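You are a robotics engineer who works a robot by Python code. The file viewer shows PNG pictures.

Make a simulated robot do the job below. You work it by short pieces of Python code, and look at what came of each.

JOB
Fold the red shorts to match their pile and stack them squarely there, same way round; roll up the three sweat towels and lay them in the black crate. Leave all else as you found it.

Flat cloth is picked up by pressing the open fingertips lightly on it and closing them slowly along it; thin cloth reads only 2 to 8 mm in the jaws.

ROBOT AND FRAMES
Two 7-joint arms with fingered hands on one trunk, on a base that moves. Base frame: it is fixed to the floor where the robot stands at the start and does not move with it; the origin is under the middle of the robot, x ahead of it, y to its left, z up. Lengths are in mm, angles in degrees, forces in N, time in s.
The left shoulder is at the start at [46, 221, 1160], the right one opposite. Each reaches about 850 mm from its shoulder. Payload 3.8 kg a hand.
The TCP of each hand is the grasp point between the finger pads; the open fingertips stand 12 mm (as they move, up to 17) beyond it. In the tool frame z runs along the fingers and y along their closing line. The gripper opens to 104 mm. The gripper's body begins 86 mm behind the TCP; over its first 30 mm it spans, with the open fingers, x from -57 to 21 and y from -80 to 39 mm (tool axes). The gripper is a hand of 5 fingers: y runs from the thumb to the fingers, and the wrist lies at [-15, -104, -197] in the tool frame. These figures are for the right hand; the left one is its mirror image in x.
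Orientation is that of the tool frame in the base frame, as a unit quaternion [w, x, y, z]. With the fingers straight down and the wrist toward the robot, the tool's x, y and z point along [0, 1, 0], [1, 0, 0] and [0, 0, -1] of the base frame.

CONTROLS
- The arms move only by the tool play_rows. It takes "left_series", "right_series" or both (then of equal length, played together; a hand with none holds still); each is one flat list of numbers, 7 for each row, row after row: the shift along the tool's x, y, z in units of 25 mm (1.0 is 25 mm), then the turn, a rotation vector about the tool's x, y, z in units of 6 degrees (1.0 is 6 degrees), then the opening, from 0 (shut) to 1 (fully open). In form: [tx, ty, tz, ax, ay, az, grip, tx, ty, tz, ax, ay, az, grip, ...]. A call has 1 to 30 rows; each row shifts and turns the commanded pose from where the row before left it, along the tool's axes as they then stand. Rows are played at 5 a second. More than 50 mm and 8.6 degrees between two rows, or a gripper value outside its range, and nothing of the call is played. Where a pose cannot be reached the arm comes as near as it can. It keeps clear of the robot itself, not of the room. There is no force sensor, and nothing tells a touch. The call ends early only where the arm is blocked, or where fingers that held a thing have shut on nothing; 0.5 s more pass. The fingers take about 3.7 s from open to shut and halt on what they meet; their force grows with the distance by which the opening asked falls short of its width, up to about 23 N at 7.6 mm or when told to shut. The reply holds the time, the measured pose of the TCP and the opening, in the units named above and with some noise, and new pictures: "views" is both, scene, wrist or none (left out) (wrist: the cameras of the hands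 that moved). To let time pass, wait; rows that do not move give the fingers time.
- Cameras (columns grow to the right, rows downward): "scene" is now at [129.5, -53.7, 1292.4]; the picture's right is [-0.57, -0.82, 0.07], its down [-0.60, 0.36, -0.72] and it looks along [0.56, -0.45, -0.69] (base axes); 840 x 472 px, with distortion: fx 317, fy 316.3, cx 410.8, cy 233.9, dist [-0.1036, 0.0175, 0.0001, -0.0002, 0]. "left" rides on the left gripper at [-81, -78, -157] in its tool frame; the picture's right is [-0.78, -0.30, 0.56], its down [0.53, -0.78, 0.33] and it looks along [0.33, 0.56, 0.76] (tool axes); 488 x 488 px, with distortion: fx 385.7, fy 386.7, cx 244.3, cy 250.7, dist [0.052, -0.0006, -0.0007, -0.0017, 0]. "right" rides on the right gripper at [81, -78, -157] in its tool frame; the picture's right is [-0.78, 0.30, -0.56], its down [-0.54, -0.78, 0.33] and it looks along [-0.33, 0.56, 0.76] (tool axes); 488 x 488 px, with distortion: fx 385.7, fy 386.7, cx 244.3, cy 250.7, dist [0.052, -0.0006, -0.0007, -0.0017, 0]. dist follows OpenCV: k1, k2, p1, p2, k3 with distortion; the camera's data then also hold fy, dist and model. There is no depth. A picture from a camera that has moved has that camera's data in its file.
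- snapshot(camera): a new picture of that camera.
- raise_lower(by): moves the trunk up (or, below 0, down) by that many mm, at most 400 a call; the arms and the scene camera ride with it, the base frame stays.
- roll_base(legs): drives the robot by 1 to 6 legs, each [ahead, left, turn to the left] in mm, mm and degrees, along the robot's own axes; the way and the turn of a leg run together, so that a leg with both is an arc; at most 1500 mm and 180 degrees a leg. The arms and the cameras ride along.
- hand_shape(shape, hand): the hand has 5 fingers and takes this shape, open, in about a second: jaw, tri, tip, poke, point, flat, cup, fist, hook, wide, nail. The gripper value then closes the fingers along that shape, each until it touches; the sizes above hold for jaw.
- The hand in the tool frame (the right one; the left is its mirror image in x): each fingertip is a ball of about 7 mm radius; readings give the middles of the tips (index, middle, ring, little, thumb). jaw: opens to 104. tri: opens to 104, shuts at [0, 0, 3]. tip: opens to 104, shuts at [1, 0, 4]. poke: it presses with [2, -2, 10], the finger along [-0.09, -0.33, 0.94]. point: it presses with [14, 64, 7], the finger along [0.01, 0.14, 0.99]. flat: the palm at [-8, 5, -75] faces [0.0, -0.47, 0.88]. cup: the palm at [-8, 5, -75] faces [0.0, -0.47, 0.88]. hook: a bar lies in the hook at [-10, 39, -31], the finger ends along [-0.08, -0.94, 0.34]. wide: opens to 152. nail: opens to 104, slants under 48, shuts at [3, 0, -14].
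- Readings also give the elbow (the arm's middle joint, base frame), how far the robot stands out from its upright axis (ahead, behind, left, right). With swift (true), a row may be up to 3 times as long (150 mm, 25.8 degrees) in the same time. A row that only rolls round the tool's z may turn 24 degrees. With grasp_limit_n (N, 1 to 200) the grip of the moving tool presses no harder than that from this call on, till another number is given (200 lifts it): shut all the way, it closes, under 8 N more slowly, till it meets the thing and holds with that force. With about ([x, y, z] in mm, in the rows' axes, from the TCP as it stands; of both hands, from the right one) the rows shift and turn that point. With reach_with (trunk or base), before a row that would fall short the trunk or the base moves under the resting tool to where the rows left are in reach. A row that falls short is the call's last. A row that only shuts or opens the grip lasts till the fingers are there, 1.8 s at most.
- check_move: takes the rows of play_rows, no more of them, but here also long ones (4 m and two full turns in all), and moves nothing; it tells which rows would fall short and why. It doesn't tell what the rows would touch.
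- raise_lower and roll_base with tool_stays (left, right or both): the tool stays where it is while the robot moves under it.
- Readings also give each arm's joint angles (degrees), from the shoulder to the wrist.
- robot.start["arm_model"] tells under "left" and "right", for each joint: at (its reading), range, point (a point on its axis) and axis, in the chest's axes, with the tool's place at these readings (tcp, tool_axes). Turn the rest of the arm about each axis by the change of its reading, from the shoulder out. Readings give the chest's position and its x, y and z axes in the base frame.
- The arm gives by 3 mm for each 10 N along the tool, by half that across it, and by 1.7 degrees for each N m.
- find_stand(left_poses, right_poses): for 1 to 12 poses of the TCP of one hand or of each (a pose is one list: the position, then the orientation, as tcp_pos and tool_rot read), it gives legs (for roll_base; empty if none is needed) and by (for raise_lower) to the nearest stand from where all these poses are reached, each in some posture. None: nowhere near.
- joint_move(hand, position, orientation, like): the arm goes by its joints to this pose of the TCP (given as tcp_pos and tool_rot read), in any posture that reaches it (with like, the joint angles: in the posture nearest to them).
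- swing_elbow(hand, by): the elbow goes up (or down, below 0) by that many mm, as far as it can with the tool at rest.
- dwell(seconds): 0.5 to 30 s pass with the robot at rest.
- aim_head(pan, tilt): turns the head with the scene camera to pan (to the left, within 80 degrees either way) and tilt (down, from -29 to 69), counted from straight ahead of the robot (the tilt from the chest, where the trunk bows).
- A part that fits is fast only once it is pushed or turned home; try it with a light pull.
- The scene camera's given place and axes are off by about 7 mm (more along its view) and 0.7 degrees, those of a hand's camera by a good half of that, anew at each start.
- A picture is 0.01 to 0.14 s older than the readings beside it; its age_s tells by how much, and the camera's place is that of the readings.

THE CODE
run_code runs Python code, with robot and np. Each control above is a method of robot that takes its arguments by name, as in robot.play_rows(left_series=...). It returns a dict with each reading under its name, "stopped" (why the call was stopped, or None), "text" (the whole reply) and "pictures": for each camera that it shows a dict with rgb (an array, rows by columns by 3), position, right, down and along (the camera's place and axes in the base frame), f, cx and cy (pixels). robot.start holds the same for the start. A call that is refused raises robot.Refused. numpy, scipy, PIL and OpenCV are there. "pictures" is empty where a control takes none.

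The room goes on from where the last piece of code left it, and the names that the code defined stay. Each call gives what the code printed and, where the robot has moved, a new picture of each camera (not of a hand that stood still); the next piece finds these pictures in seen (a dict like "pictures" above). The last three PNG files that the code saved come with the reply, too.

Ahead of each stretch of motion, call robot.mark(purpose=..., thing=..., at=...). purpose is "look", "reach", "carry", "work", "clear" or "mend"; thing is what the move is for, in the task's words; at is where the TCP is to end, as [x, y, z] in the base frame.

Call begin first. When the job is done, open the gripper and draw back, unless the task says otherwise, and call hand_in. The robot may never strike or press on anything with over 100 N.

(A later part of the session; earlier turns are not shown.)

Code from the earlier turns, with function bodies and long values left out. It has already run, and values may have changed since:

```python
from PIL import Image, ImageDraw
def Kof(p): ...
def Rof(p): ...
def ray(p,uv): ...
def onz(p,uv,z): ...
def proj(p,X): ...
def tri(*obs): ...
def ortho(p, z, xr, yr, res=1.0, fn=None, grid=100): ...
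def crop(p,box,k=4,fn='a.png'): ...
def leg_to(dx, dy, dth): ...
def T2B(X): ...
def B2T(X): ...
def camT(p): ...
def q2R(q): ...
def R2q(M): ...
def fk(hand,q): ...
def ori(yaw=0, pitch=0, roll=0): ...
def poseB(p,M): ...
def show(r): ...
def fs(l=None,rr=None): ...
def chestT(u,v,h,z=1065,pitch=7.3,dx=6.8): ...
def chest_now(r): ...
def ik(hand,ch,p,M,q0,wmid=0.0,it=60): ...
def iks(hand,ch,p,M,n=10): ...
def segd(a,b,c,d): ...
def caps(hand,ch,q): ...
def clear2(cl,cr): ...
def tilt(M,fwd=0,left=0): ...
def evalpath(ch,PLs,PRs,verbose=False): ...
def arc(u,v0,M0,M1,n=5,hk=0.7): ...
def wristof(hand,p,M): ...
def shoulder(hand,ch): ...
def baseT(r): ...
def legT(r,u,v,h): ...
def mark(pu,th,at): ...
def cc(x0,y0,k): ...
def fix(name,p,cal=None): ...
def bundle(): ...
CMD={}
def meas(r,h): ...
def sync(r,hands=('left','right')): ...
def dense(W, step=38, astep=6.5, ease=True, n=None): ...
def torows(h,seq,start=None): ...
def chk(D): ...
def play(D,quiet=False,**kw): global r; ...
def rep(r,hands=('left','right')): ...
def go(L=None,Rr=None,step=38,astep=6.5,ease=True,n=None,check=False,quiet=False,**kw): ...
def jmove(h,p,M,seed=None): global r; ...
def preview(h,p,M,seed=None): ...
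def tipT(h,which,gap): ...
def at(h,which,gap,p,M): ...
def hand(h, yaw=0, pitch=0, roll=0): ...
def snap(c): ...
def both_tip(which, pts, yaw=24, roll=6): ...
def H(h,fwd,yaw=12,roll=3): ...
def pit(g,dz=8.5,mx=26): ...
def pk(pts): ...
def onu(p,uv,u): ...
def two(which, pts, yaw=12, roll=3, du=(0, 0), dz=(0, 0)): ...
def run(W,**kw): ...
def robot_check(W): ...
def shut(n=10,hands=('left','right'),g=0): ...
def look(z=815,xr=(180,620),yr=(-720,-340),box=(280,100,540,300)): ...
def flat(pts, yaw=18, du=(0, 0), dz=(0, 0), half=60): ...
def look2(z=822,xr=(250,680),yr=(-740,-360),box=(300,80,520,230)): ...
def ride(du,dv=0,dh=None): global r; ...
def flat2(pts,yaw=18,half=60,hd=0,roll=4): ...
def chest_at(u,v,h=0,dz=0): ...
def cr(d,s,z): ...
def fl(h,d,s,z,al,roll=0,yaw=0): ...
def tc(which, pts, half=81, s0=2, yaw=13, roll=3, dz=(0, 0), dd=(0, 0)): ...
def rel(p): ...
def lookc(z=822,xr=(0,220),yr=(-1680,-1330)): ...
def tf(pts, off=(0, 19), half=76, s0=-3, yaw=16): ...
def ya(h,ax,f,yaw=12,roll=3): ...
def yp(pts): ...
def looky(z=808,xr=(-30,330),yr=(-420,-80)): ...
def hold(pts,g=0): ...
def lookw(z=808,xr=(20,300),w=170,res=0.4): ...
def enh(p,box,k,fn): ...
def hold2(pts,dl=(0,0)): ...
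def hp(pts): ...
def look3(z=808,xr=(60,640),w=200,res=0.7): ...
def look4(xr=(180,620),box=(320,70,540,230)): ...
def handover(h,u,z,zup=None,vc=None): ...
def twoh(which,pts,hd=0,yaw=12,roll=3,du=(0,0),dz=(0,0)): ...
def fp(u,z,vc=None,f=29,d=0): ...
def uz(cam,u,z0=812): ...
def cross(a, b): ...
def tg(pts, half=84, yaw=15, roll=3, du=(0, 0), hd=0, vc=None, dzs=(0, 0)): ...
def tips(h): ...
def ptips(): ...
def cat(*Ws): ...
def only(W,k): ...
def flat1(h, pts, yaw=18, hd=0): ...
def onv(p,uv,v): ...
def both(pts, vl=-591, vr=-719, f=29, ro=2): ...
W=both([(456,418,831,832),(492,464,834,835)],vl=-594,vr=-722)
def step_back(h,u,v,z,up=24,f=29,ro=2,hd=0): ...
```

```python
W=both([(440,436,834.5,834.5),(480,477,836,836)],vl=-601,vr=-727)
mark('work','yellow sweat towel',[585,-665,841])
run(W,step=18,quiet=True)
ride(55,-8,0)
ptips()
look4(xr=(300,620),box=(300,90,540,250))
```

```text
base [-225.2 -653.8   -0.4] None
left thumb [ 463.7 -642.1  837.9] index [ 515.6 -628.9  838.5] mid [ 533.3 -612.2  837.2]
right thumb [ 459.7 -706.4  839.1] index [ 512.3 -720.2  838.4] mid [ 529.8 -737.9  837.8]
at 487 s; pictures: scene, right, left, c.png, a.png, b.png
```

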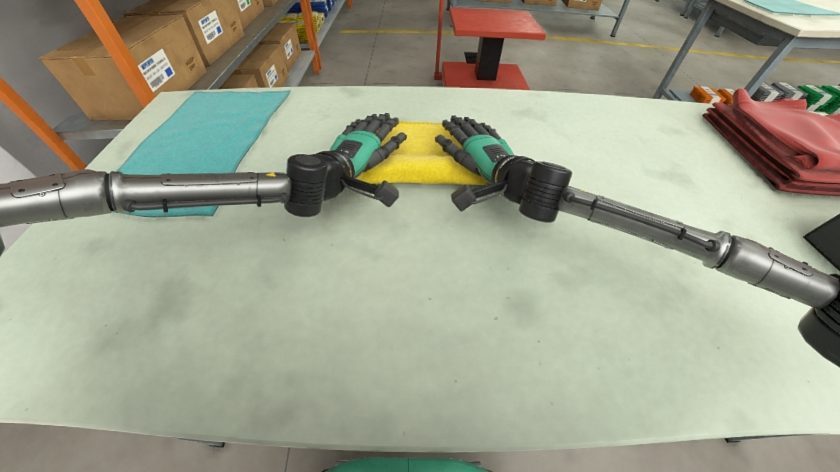

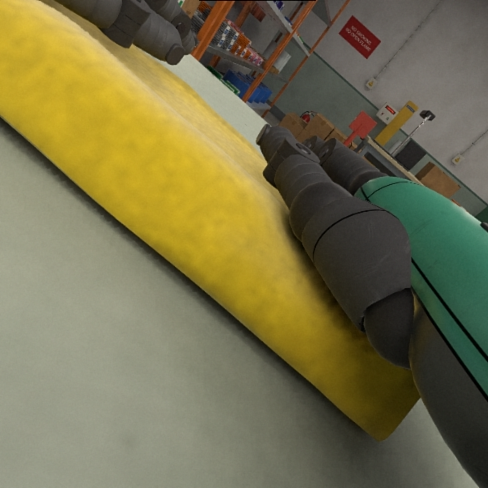

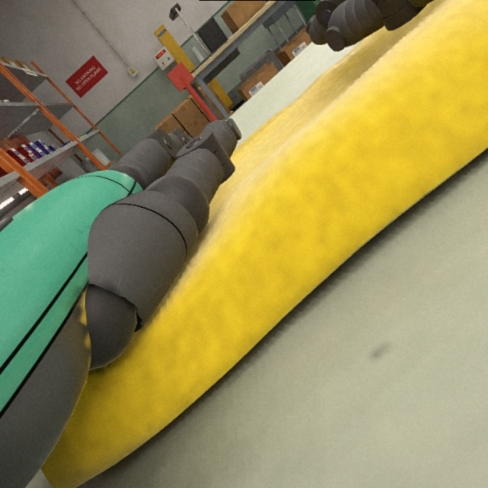

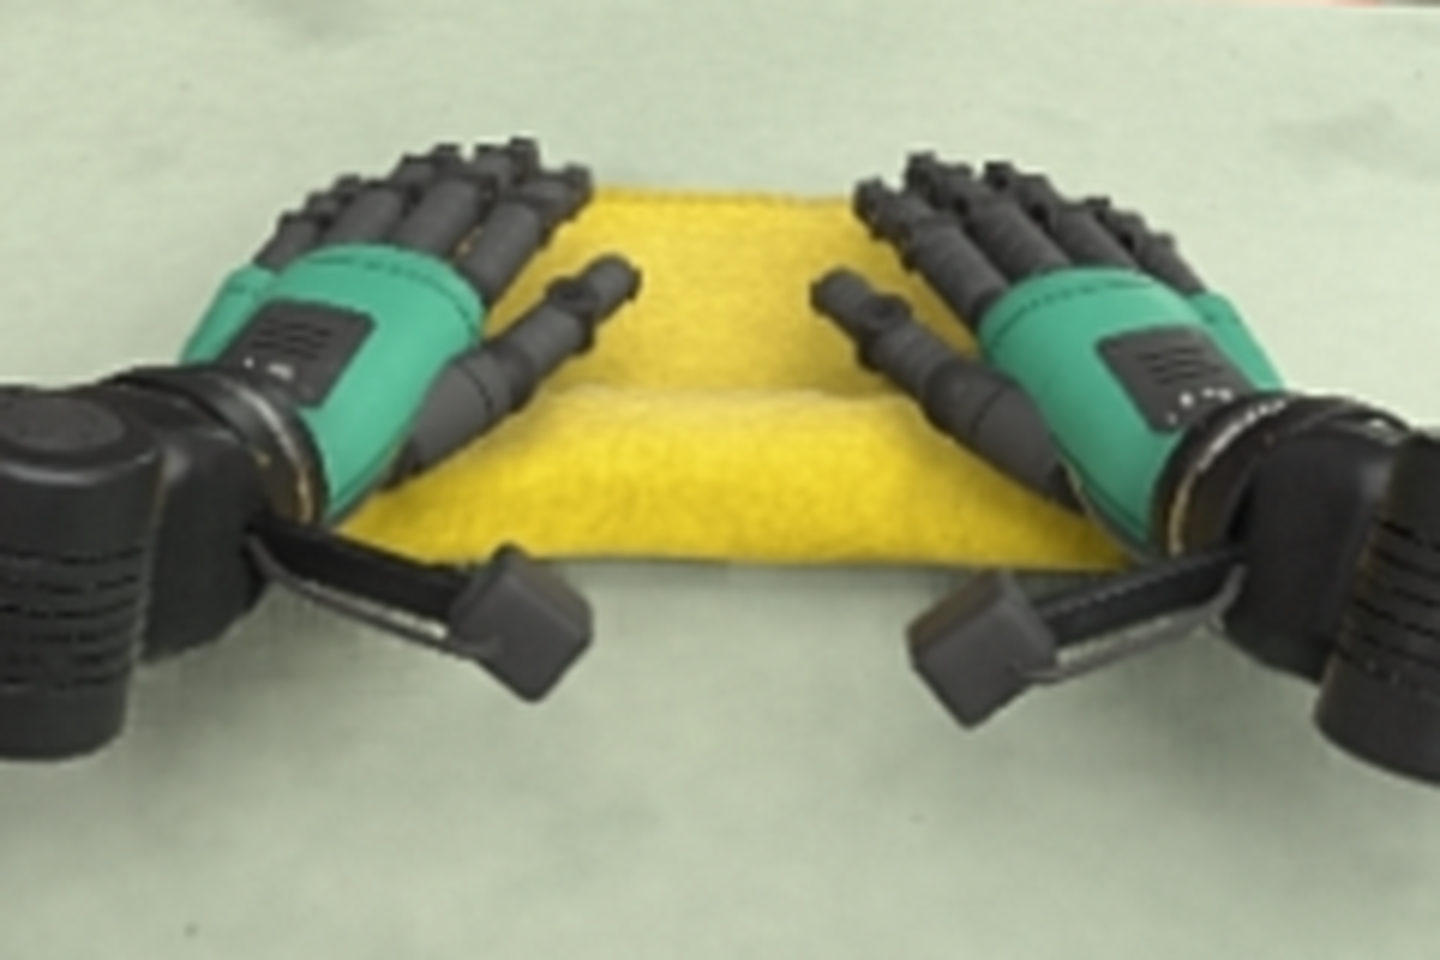

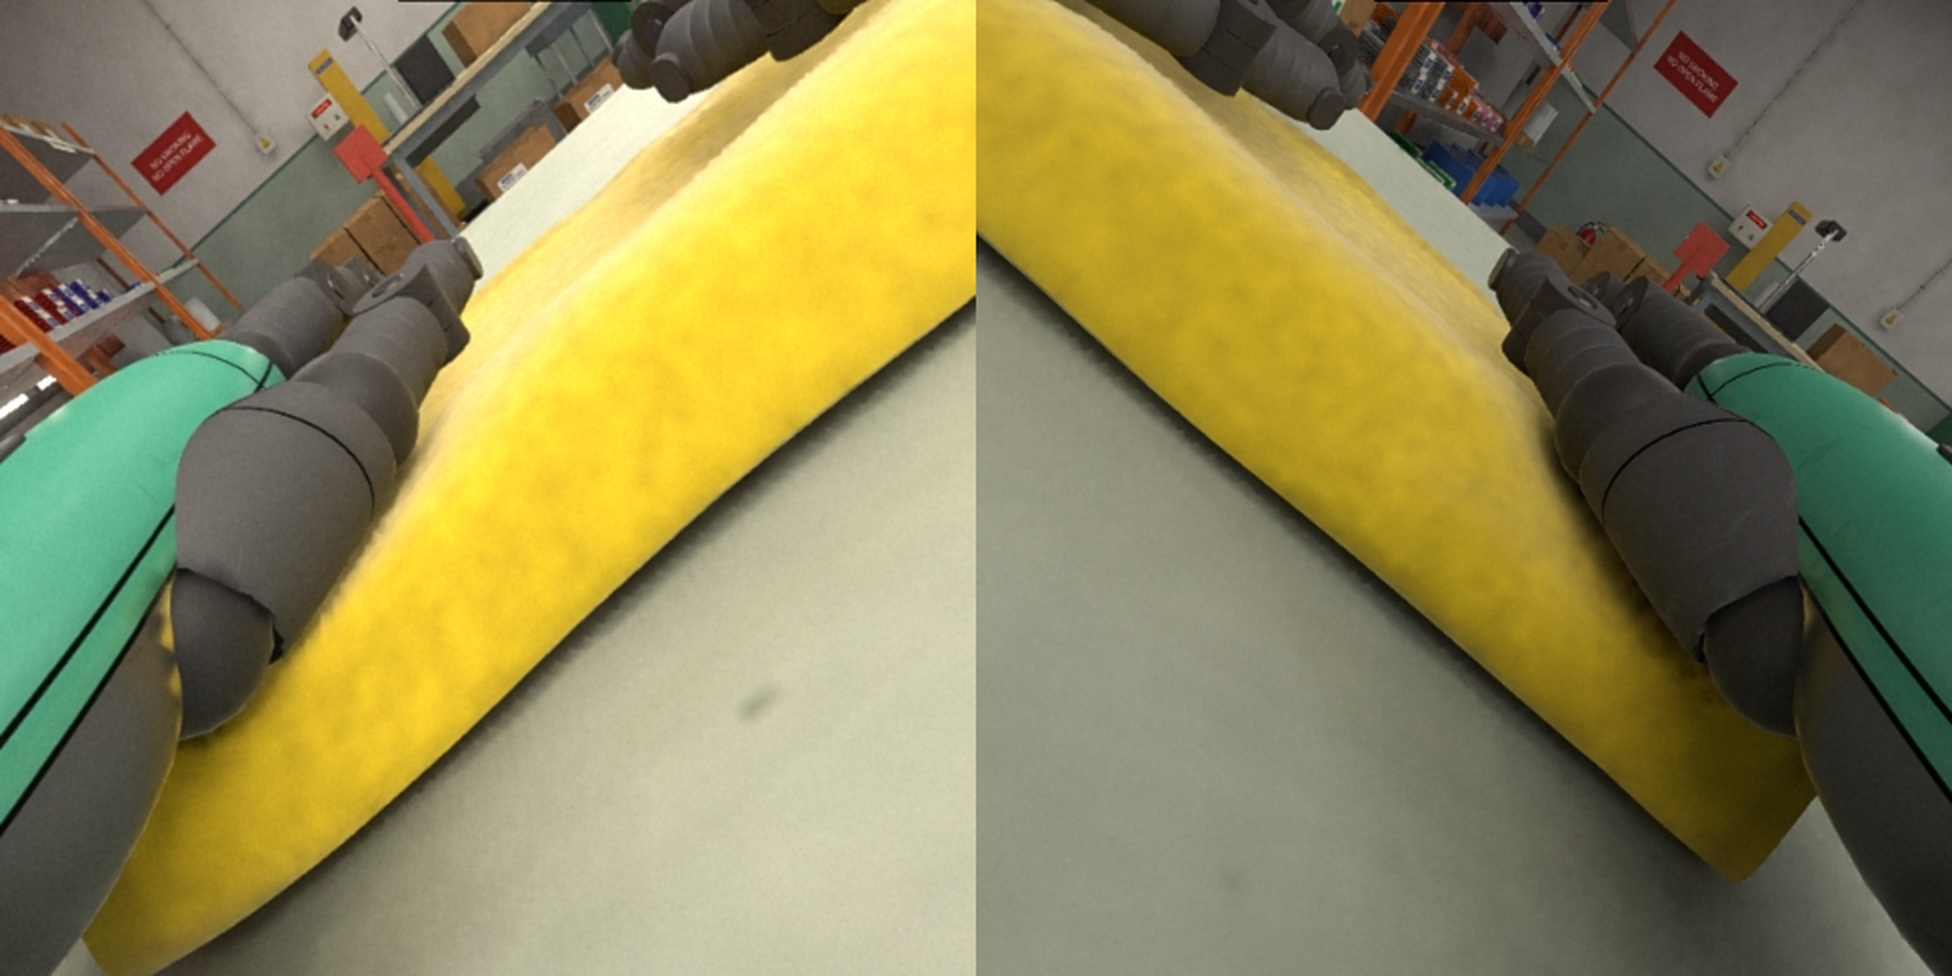

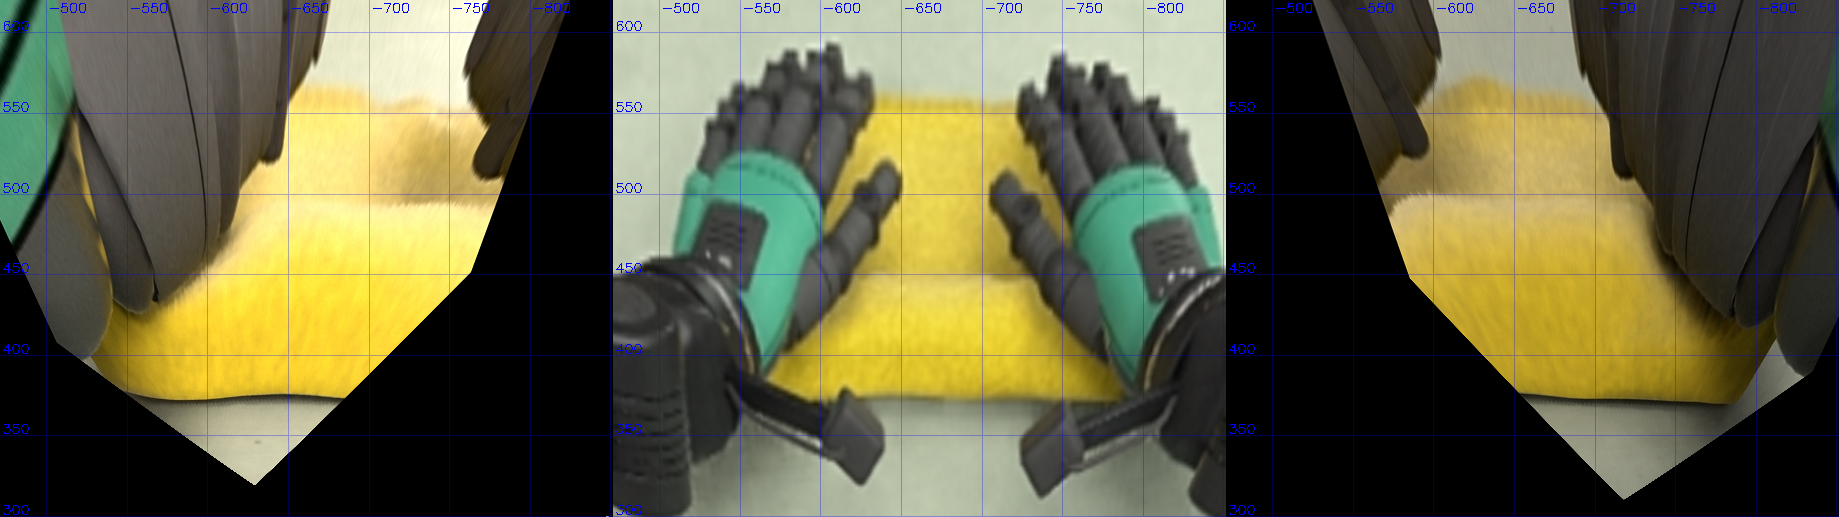

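```python
step_back('left',421,-603,830.5,up=22)
step_back('right',420,-729,830,up=22)
ptips()
look4(xr=(300,620),box=(300,90,540,250))
```

```text
left thumb [ 351.5 -633.4  832.5] index [ 403.9 -621.1  831.3] mid [ 421.1 -603.5  831.8]
right thumb [ 348.5 -698.1  831.9] index [ 402.4 -711.   832.7] mid [ 418.9 -729.1  830.8]
at 491 s; pictures: scene, right, left, c.png, a.png, b.png
```

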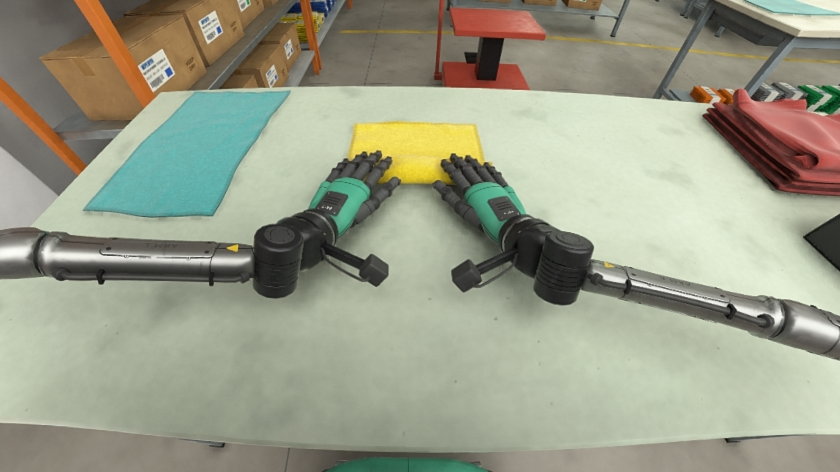

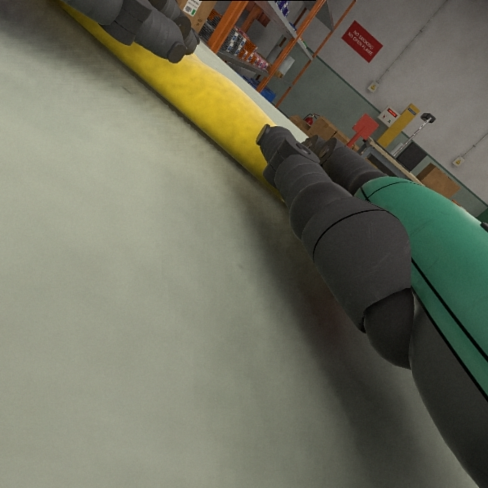

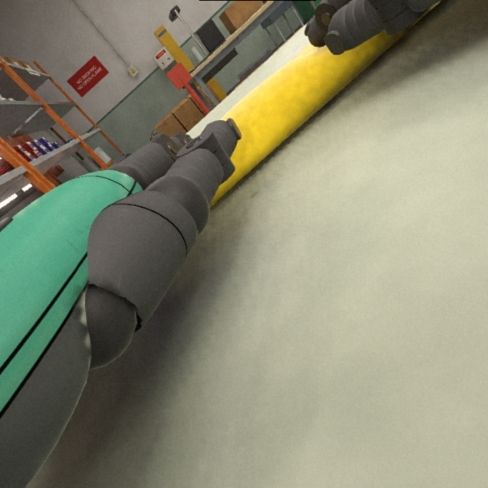

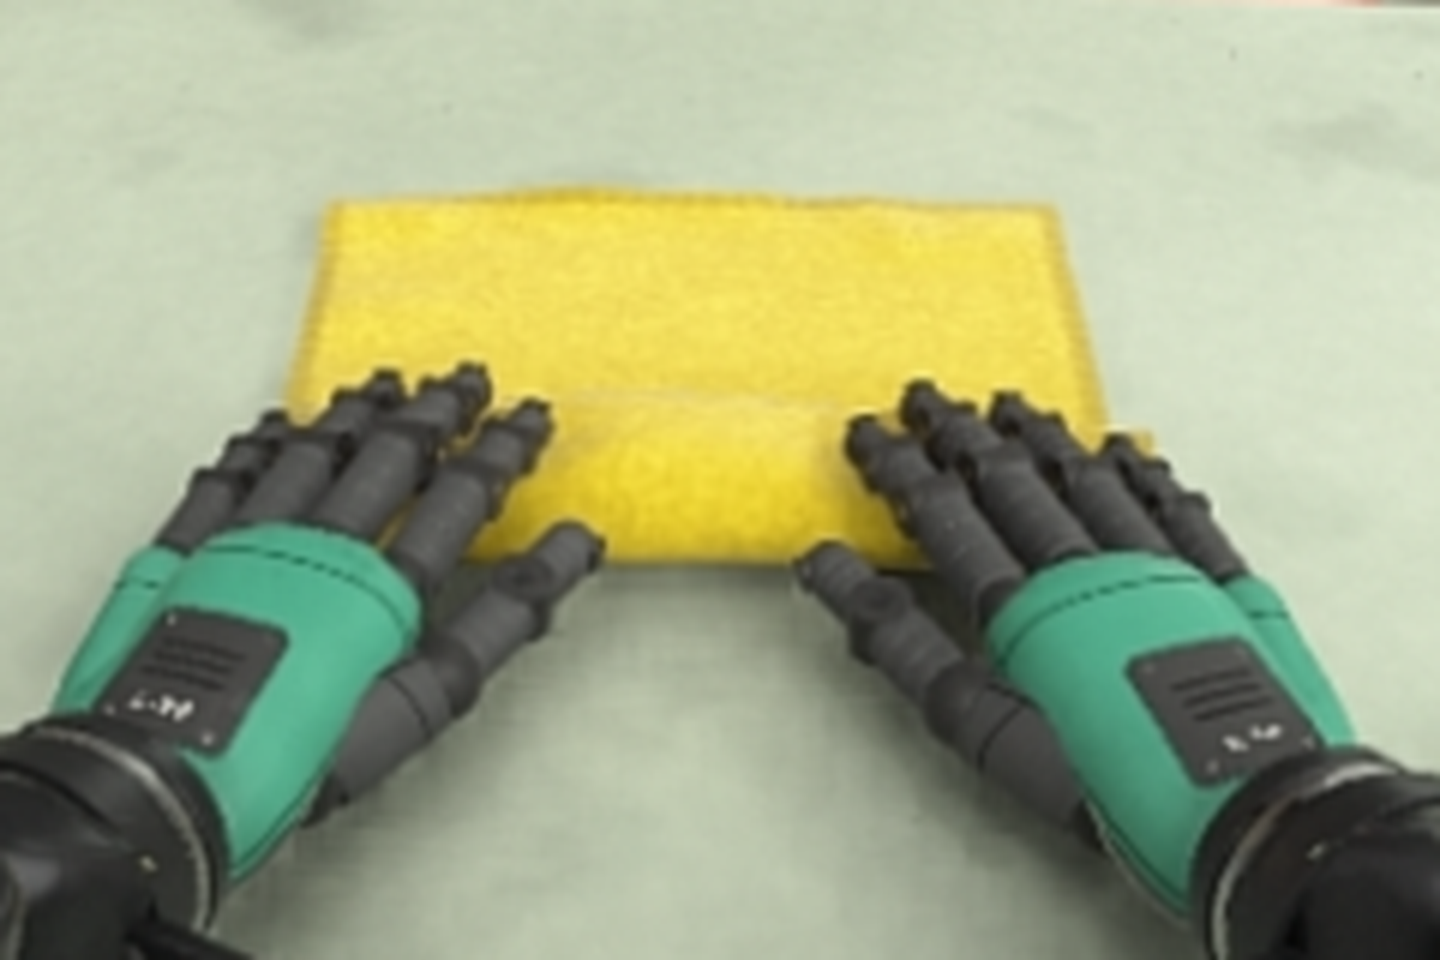

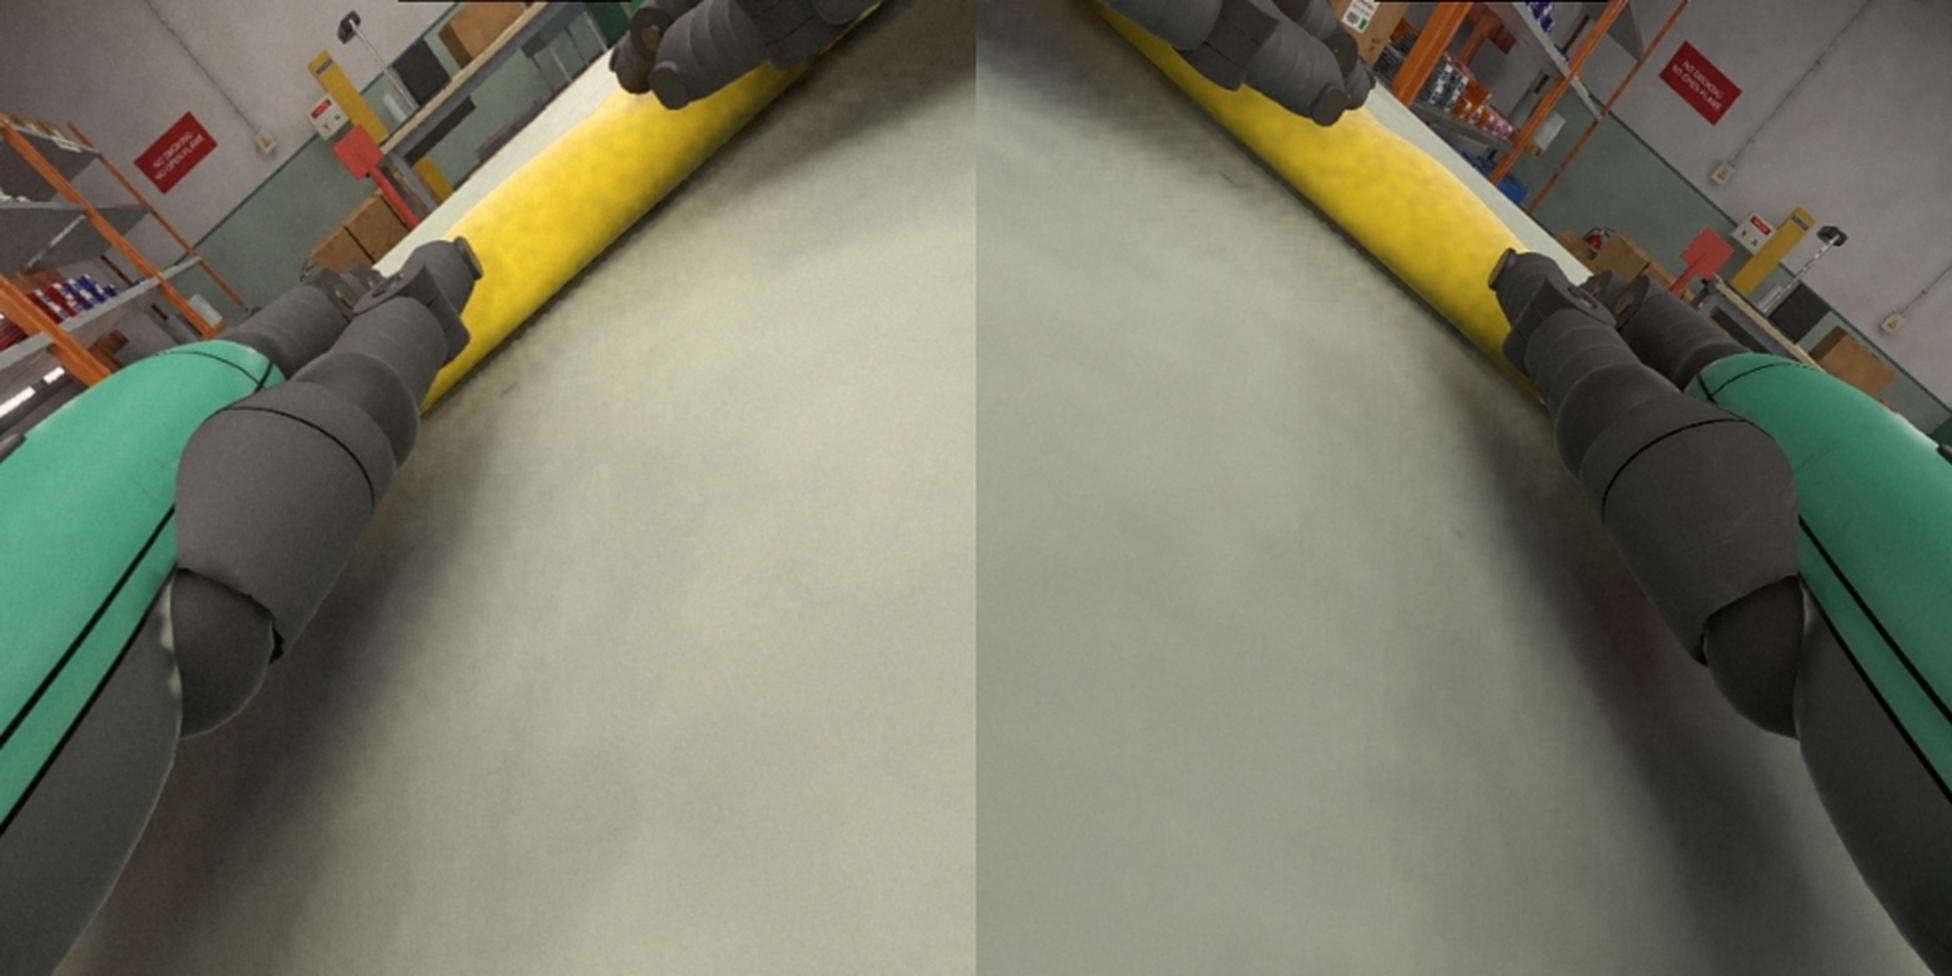

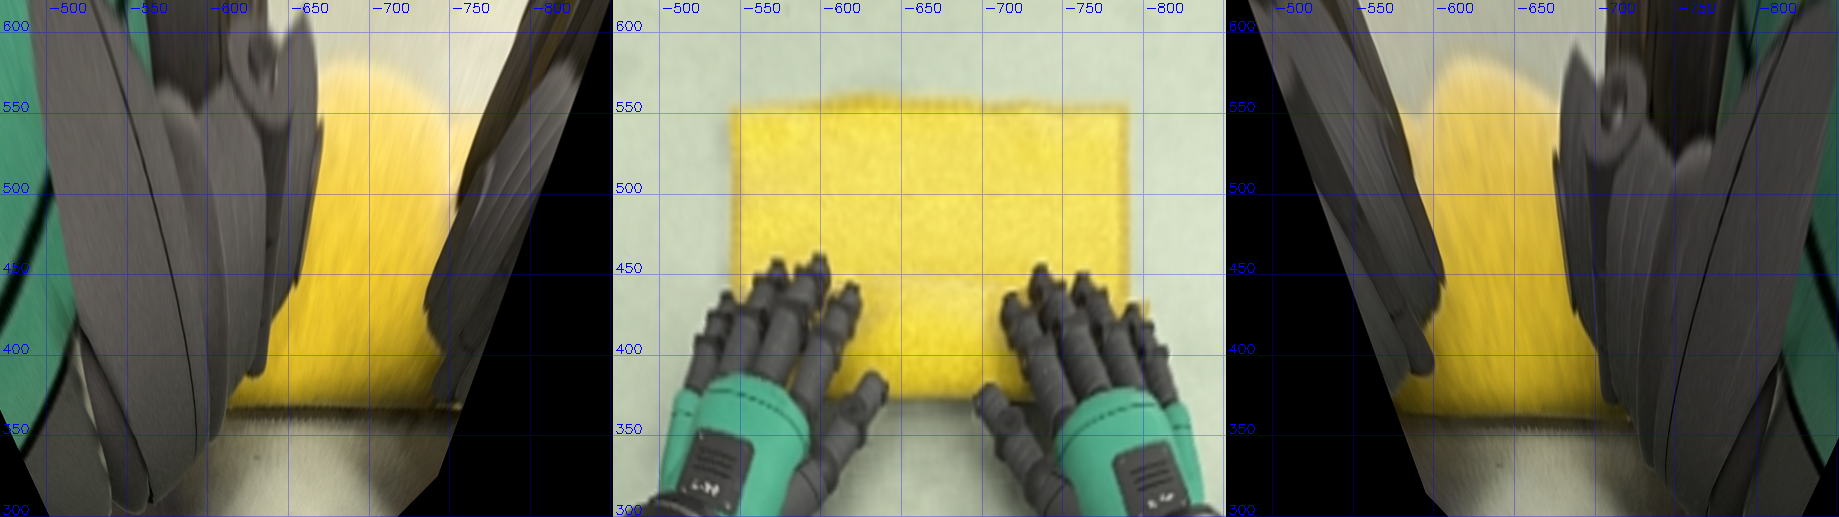

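```python
W=both([(450,450,831,830.5),(485,485,834,833.5),(530,530,834.5,834)],vl=-603,vr=-729)
mark('work','yellow sweat towel',W['L'][-1][0])
run(W,step=16,quiet=True); ptips()
look4(xr=(330,650),box=(300,90,540,250))
```

```text
left thumb [ 460.8 -634.2  835.9] index [ 513.2 -622.   834.6] mid [ 530.4 -604.4  835.1]
right thumb [ 459.9 -697.8  835.6] index [ 513.1 -711.2  833.5] mid [ 530.3 -728.6  834.3]
at 493 s; pictures: scene, right, left, c.png, a.png, b.png
```

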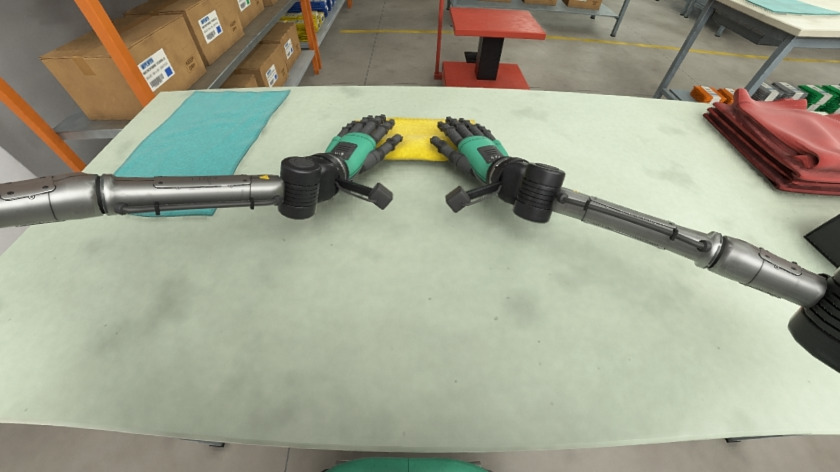

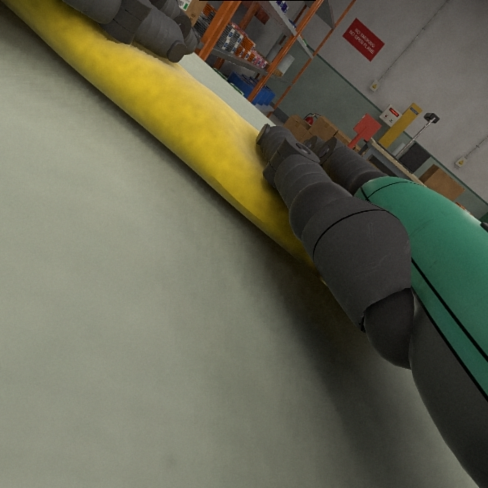

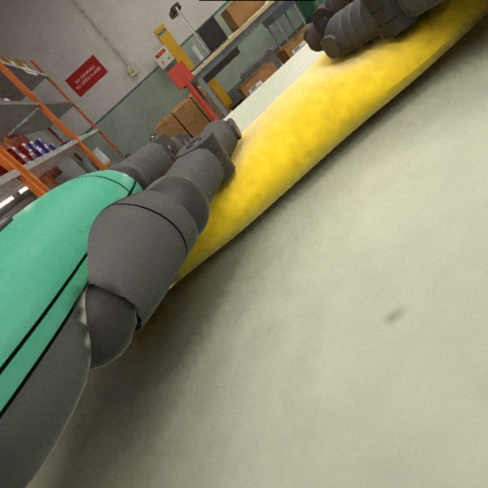

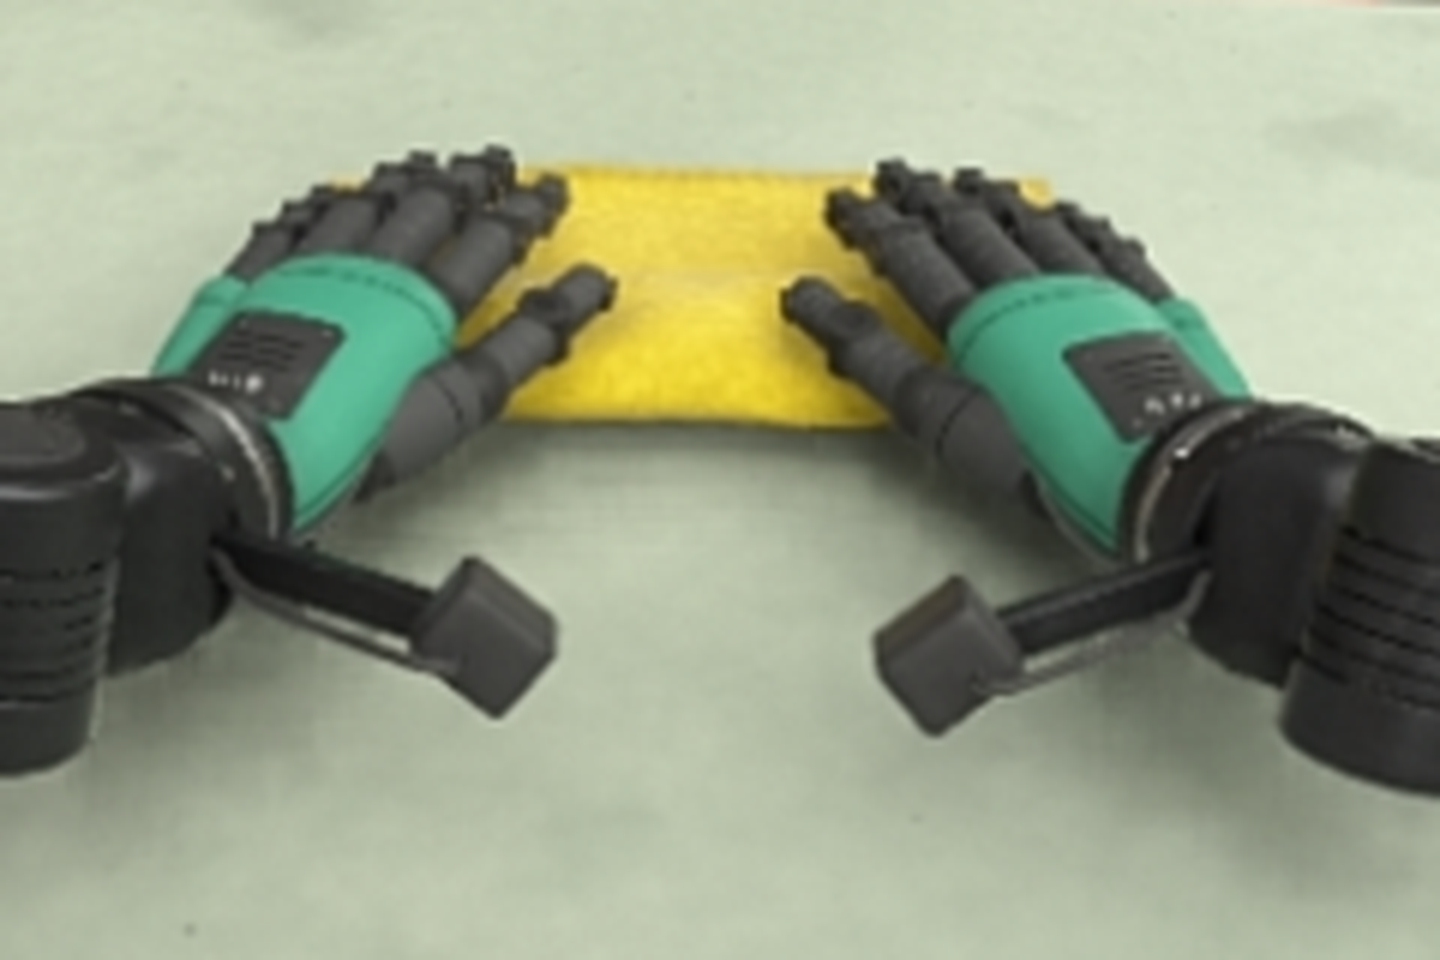

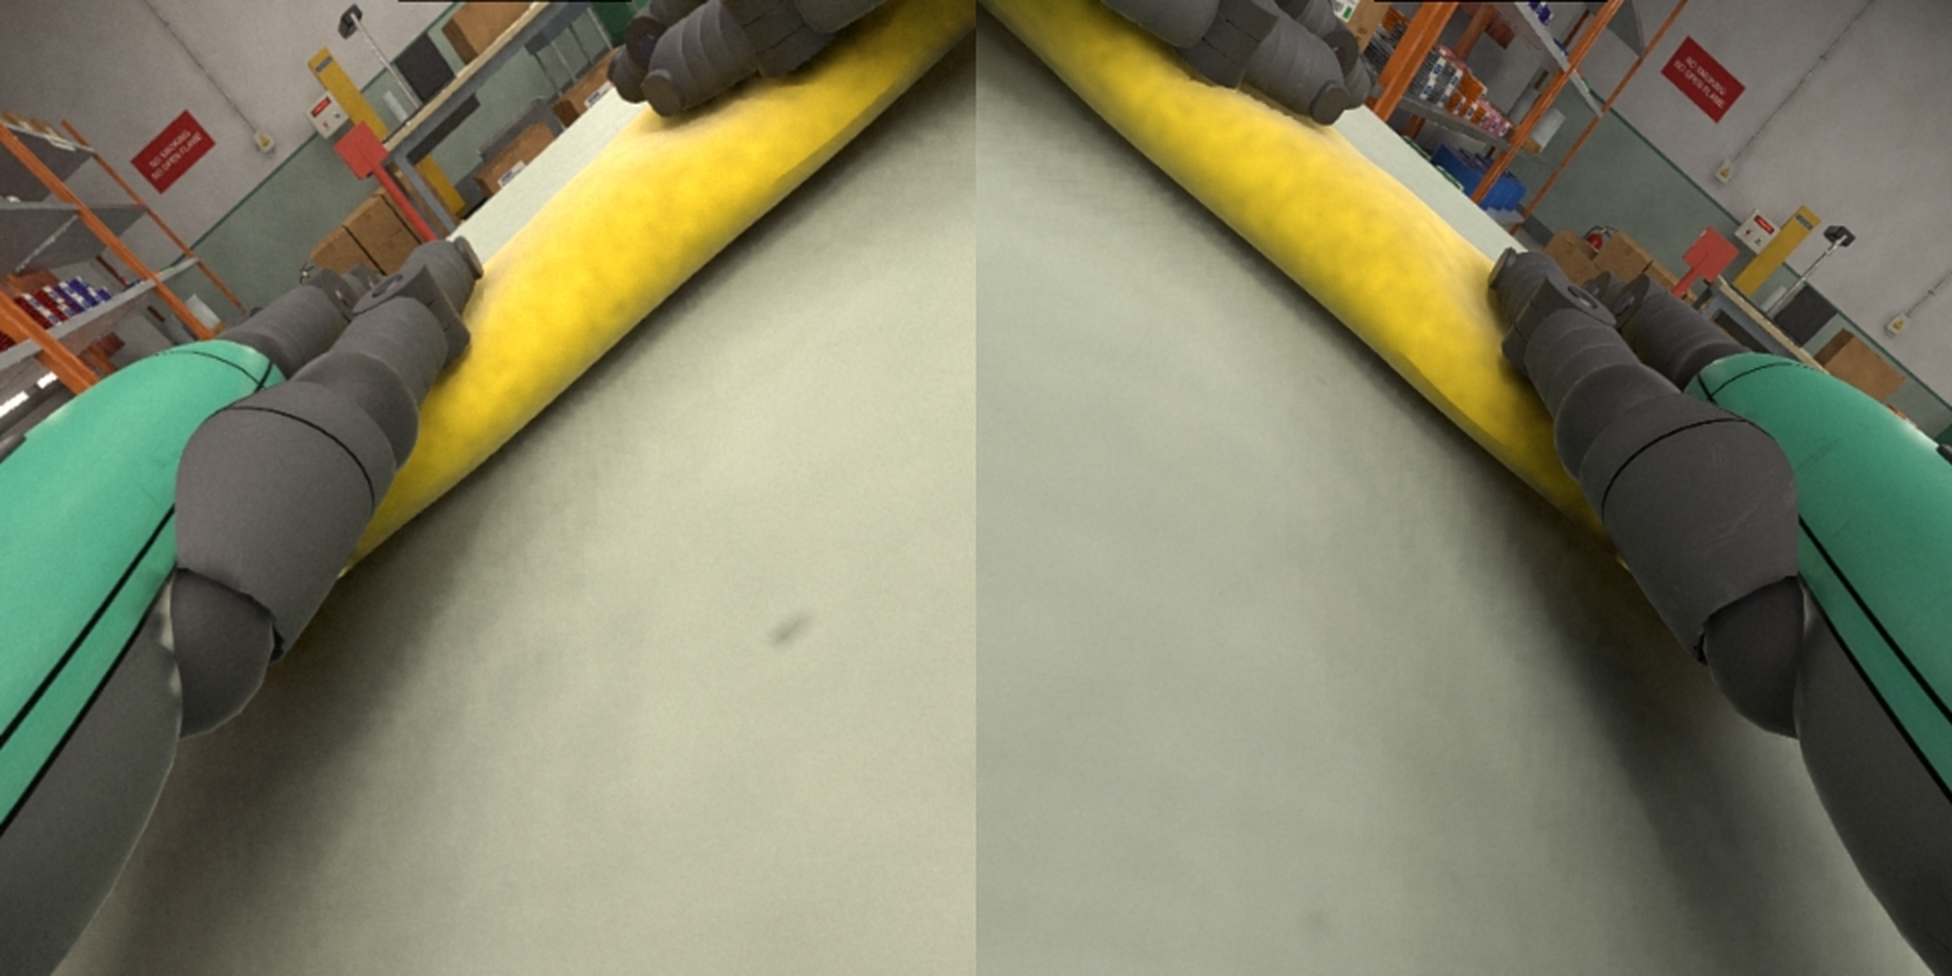

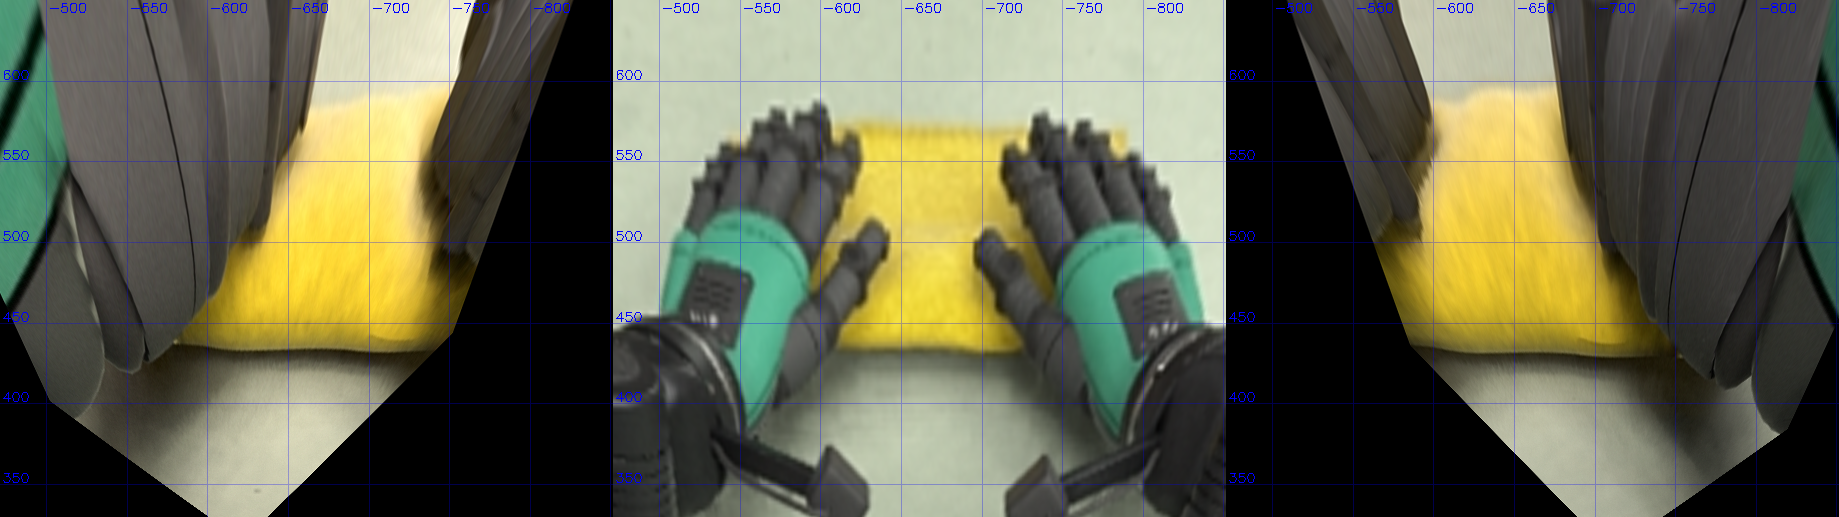

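```python
W=both([(560,560,835,834.5),(595,595,837.5,837),(644,644,837,836.5)],vl=-603,vr=-729)
mark('work','yellow sweat towel',W['L'][-1][0])
run(W,step=16,quiet=True); ptips()
look4(xr=(380,700),box=(300,70,540,230))
```

```text
left thumb [ 574.2 -634.7  838.5] index [ 626.7 -622.5  837.2] mid [ 643.8 -604.9  837.7]
right thumb [ 573.9 -697.7  838.8] index [ 626.6 -711.2  836.6] mid [ 643.7 -728.6  837.3]
at 495 s; pictures: scene, right, left, c.png, a.png, b.png
```

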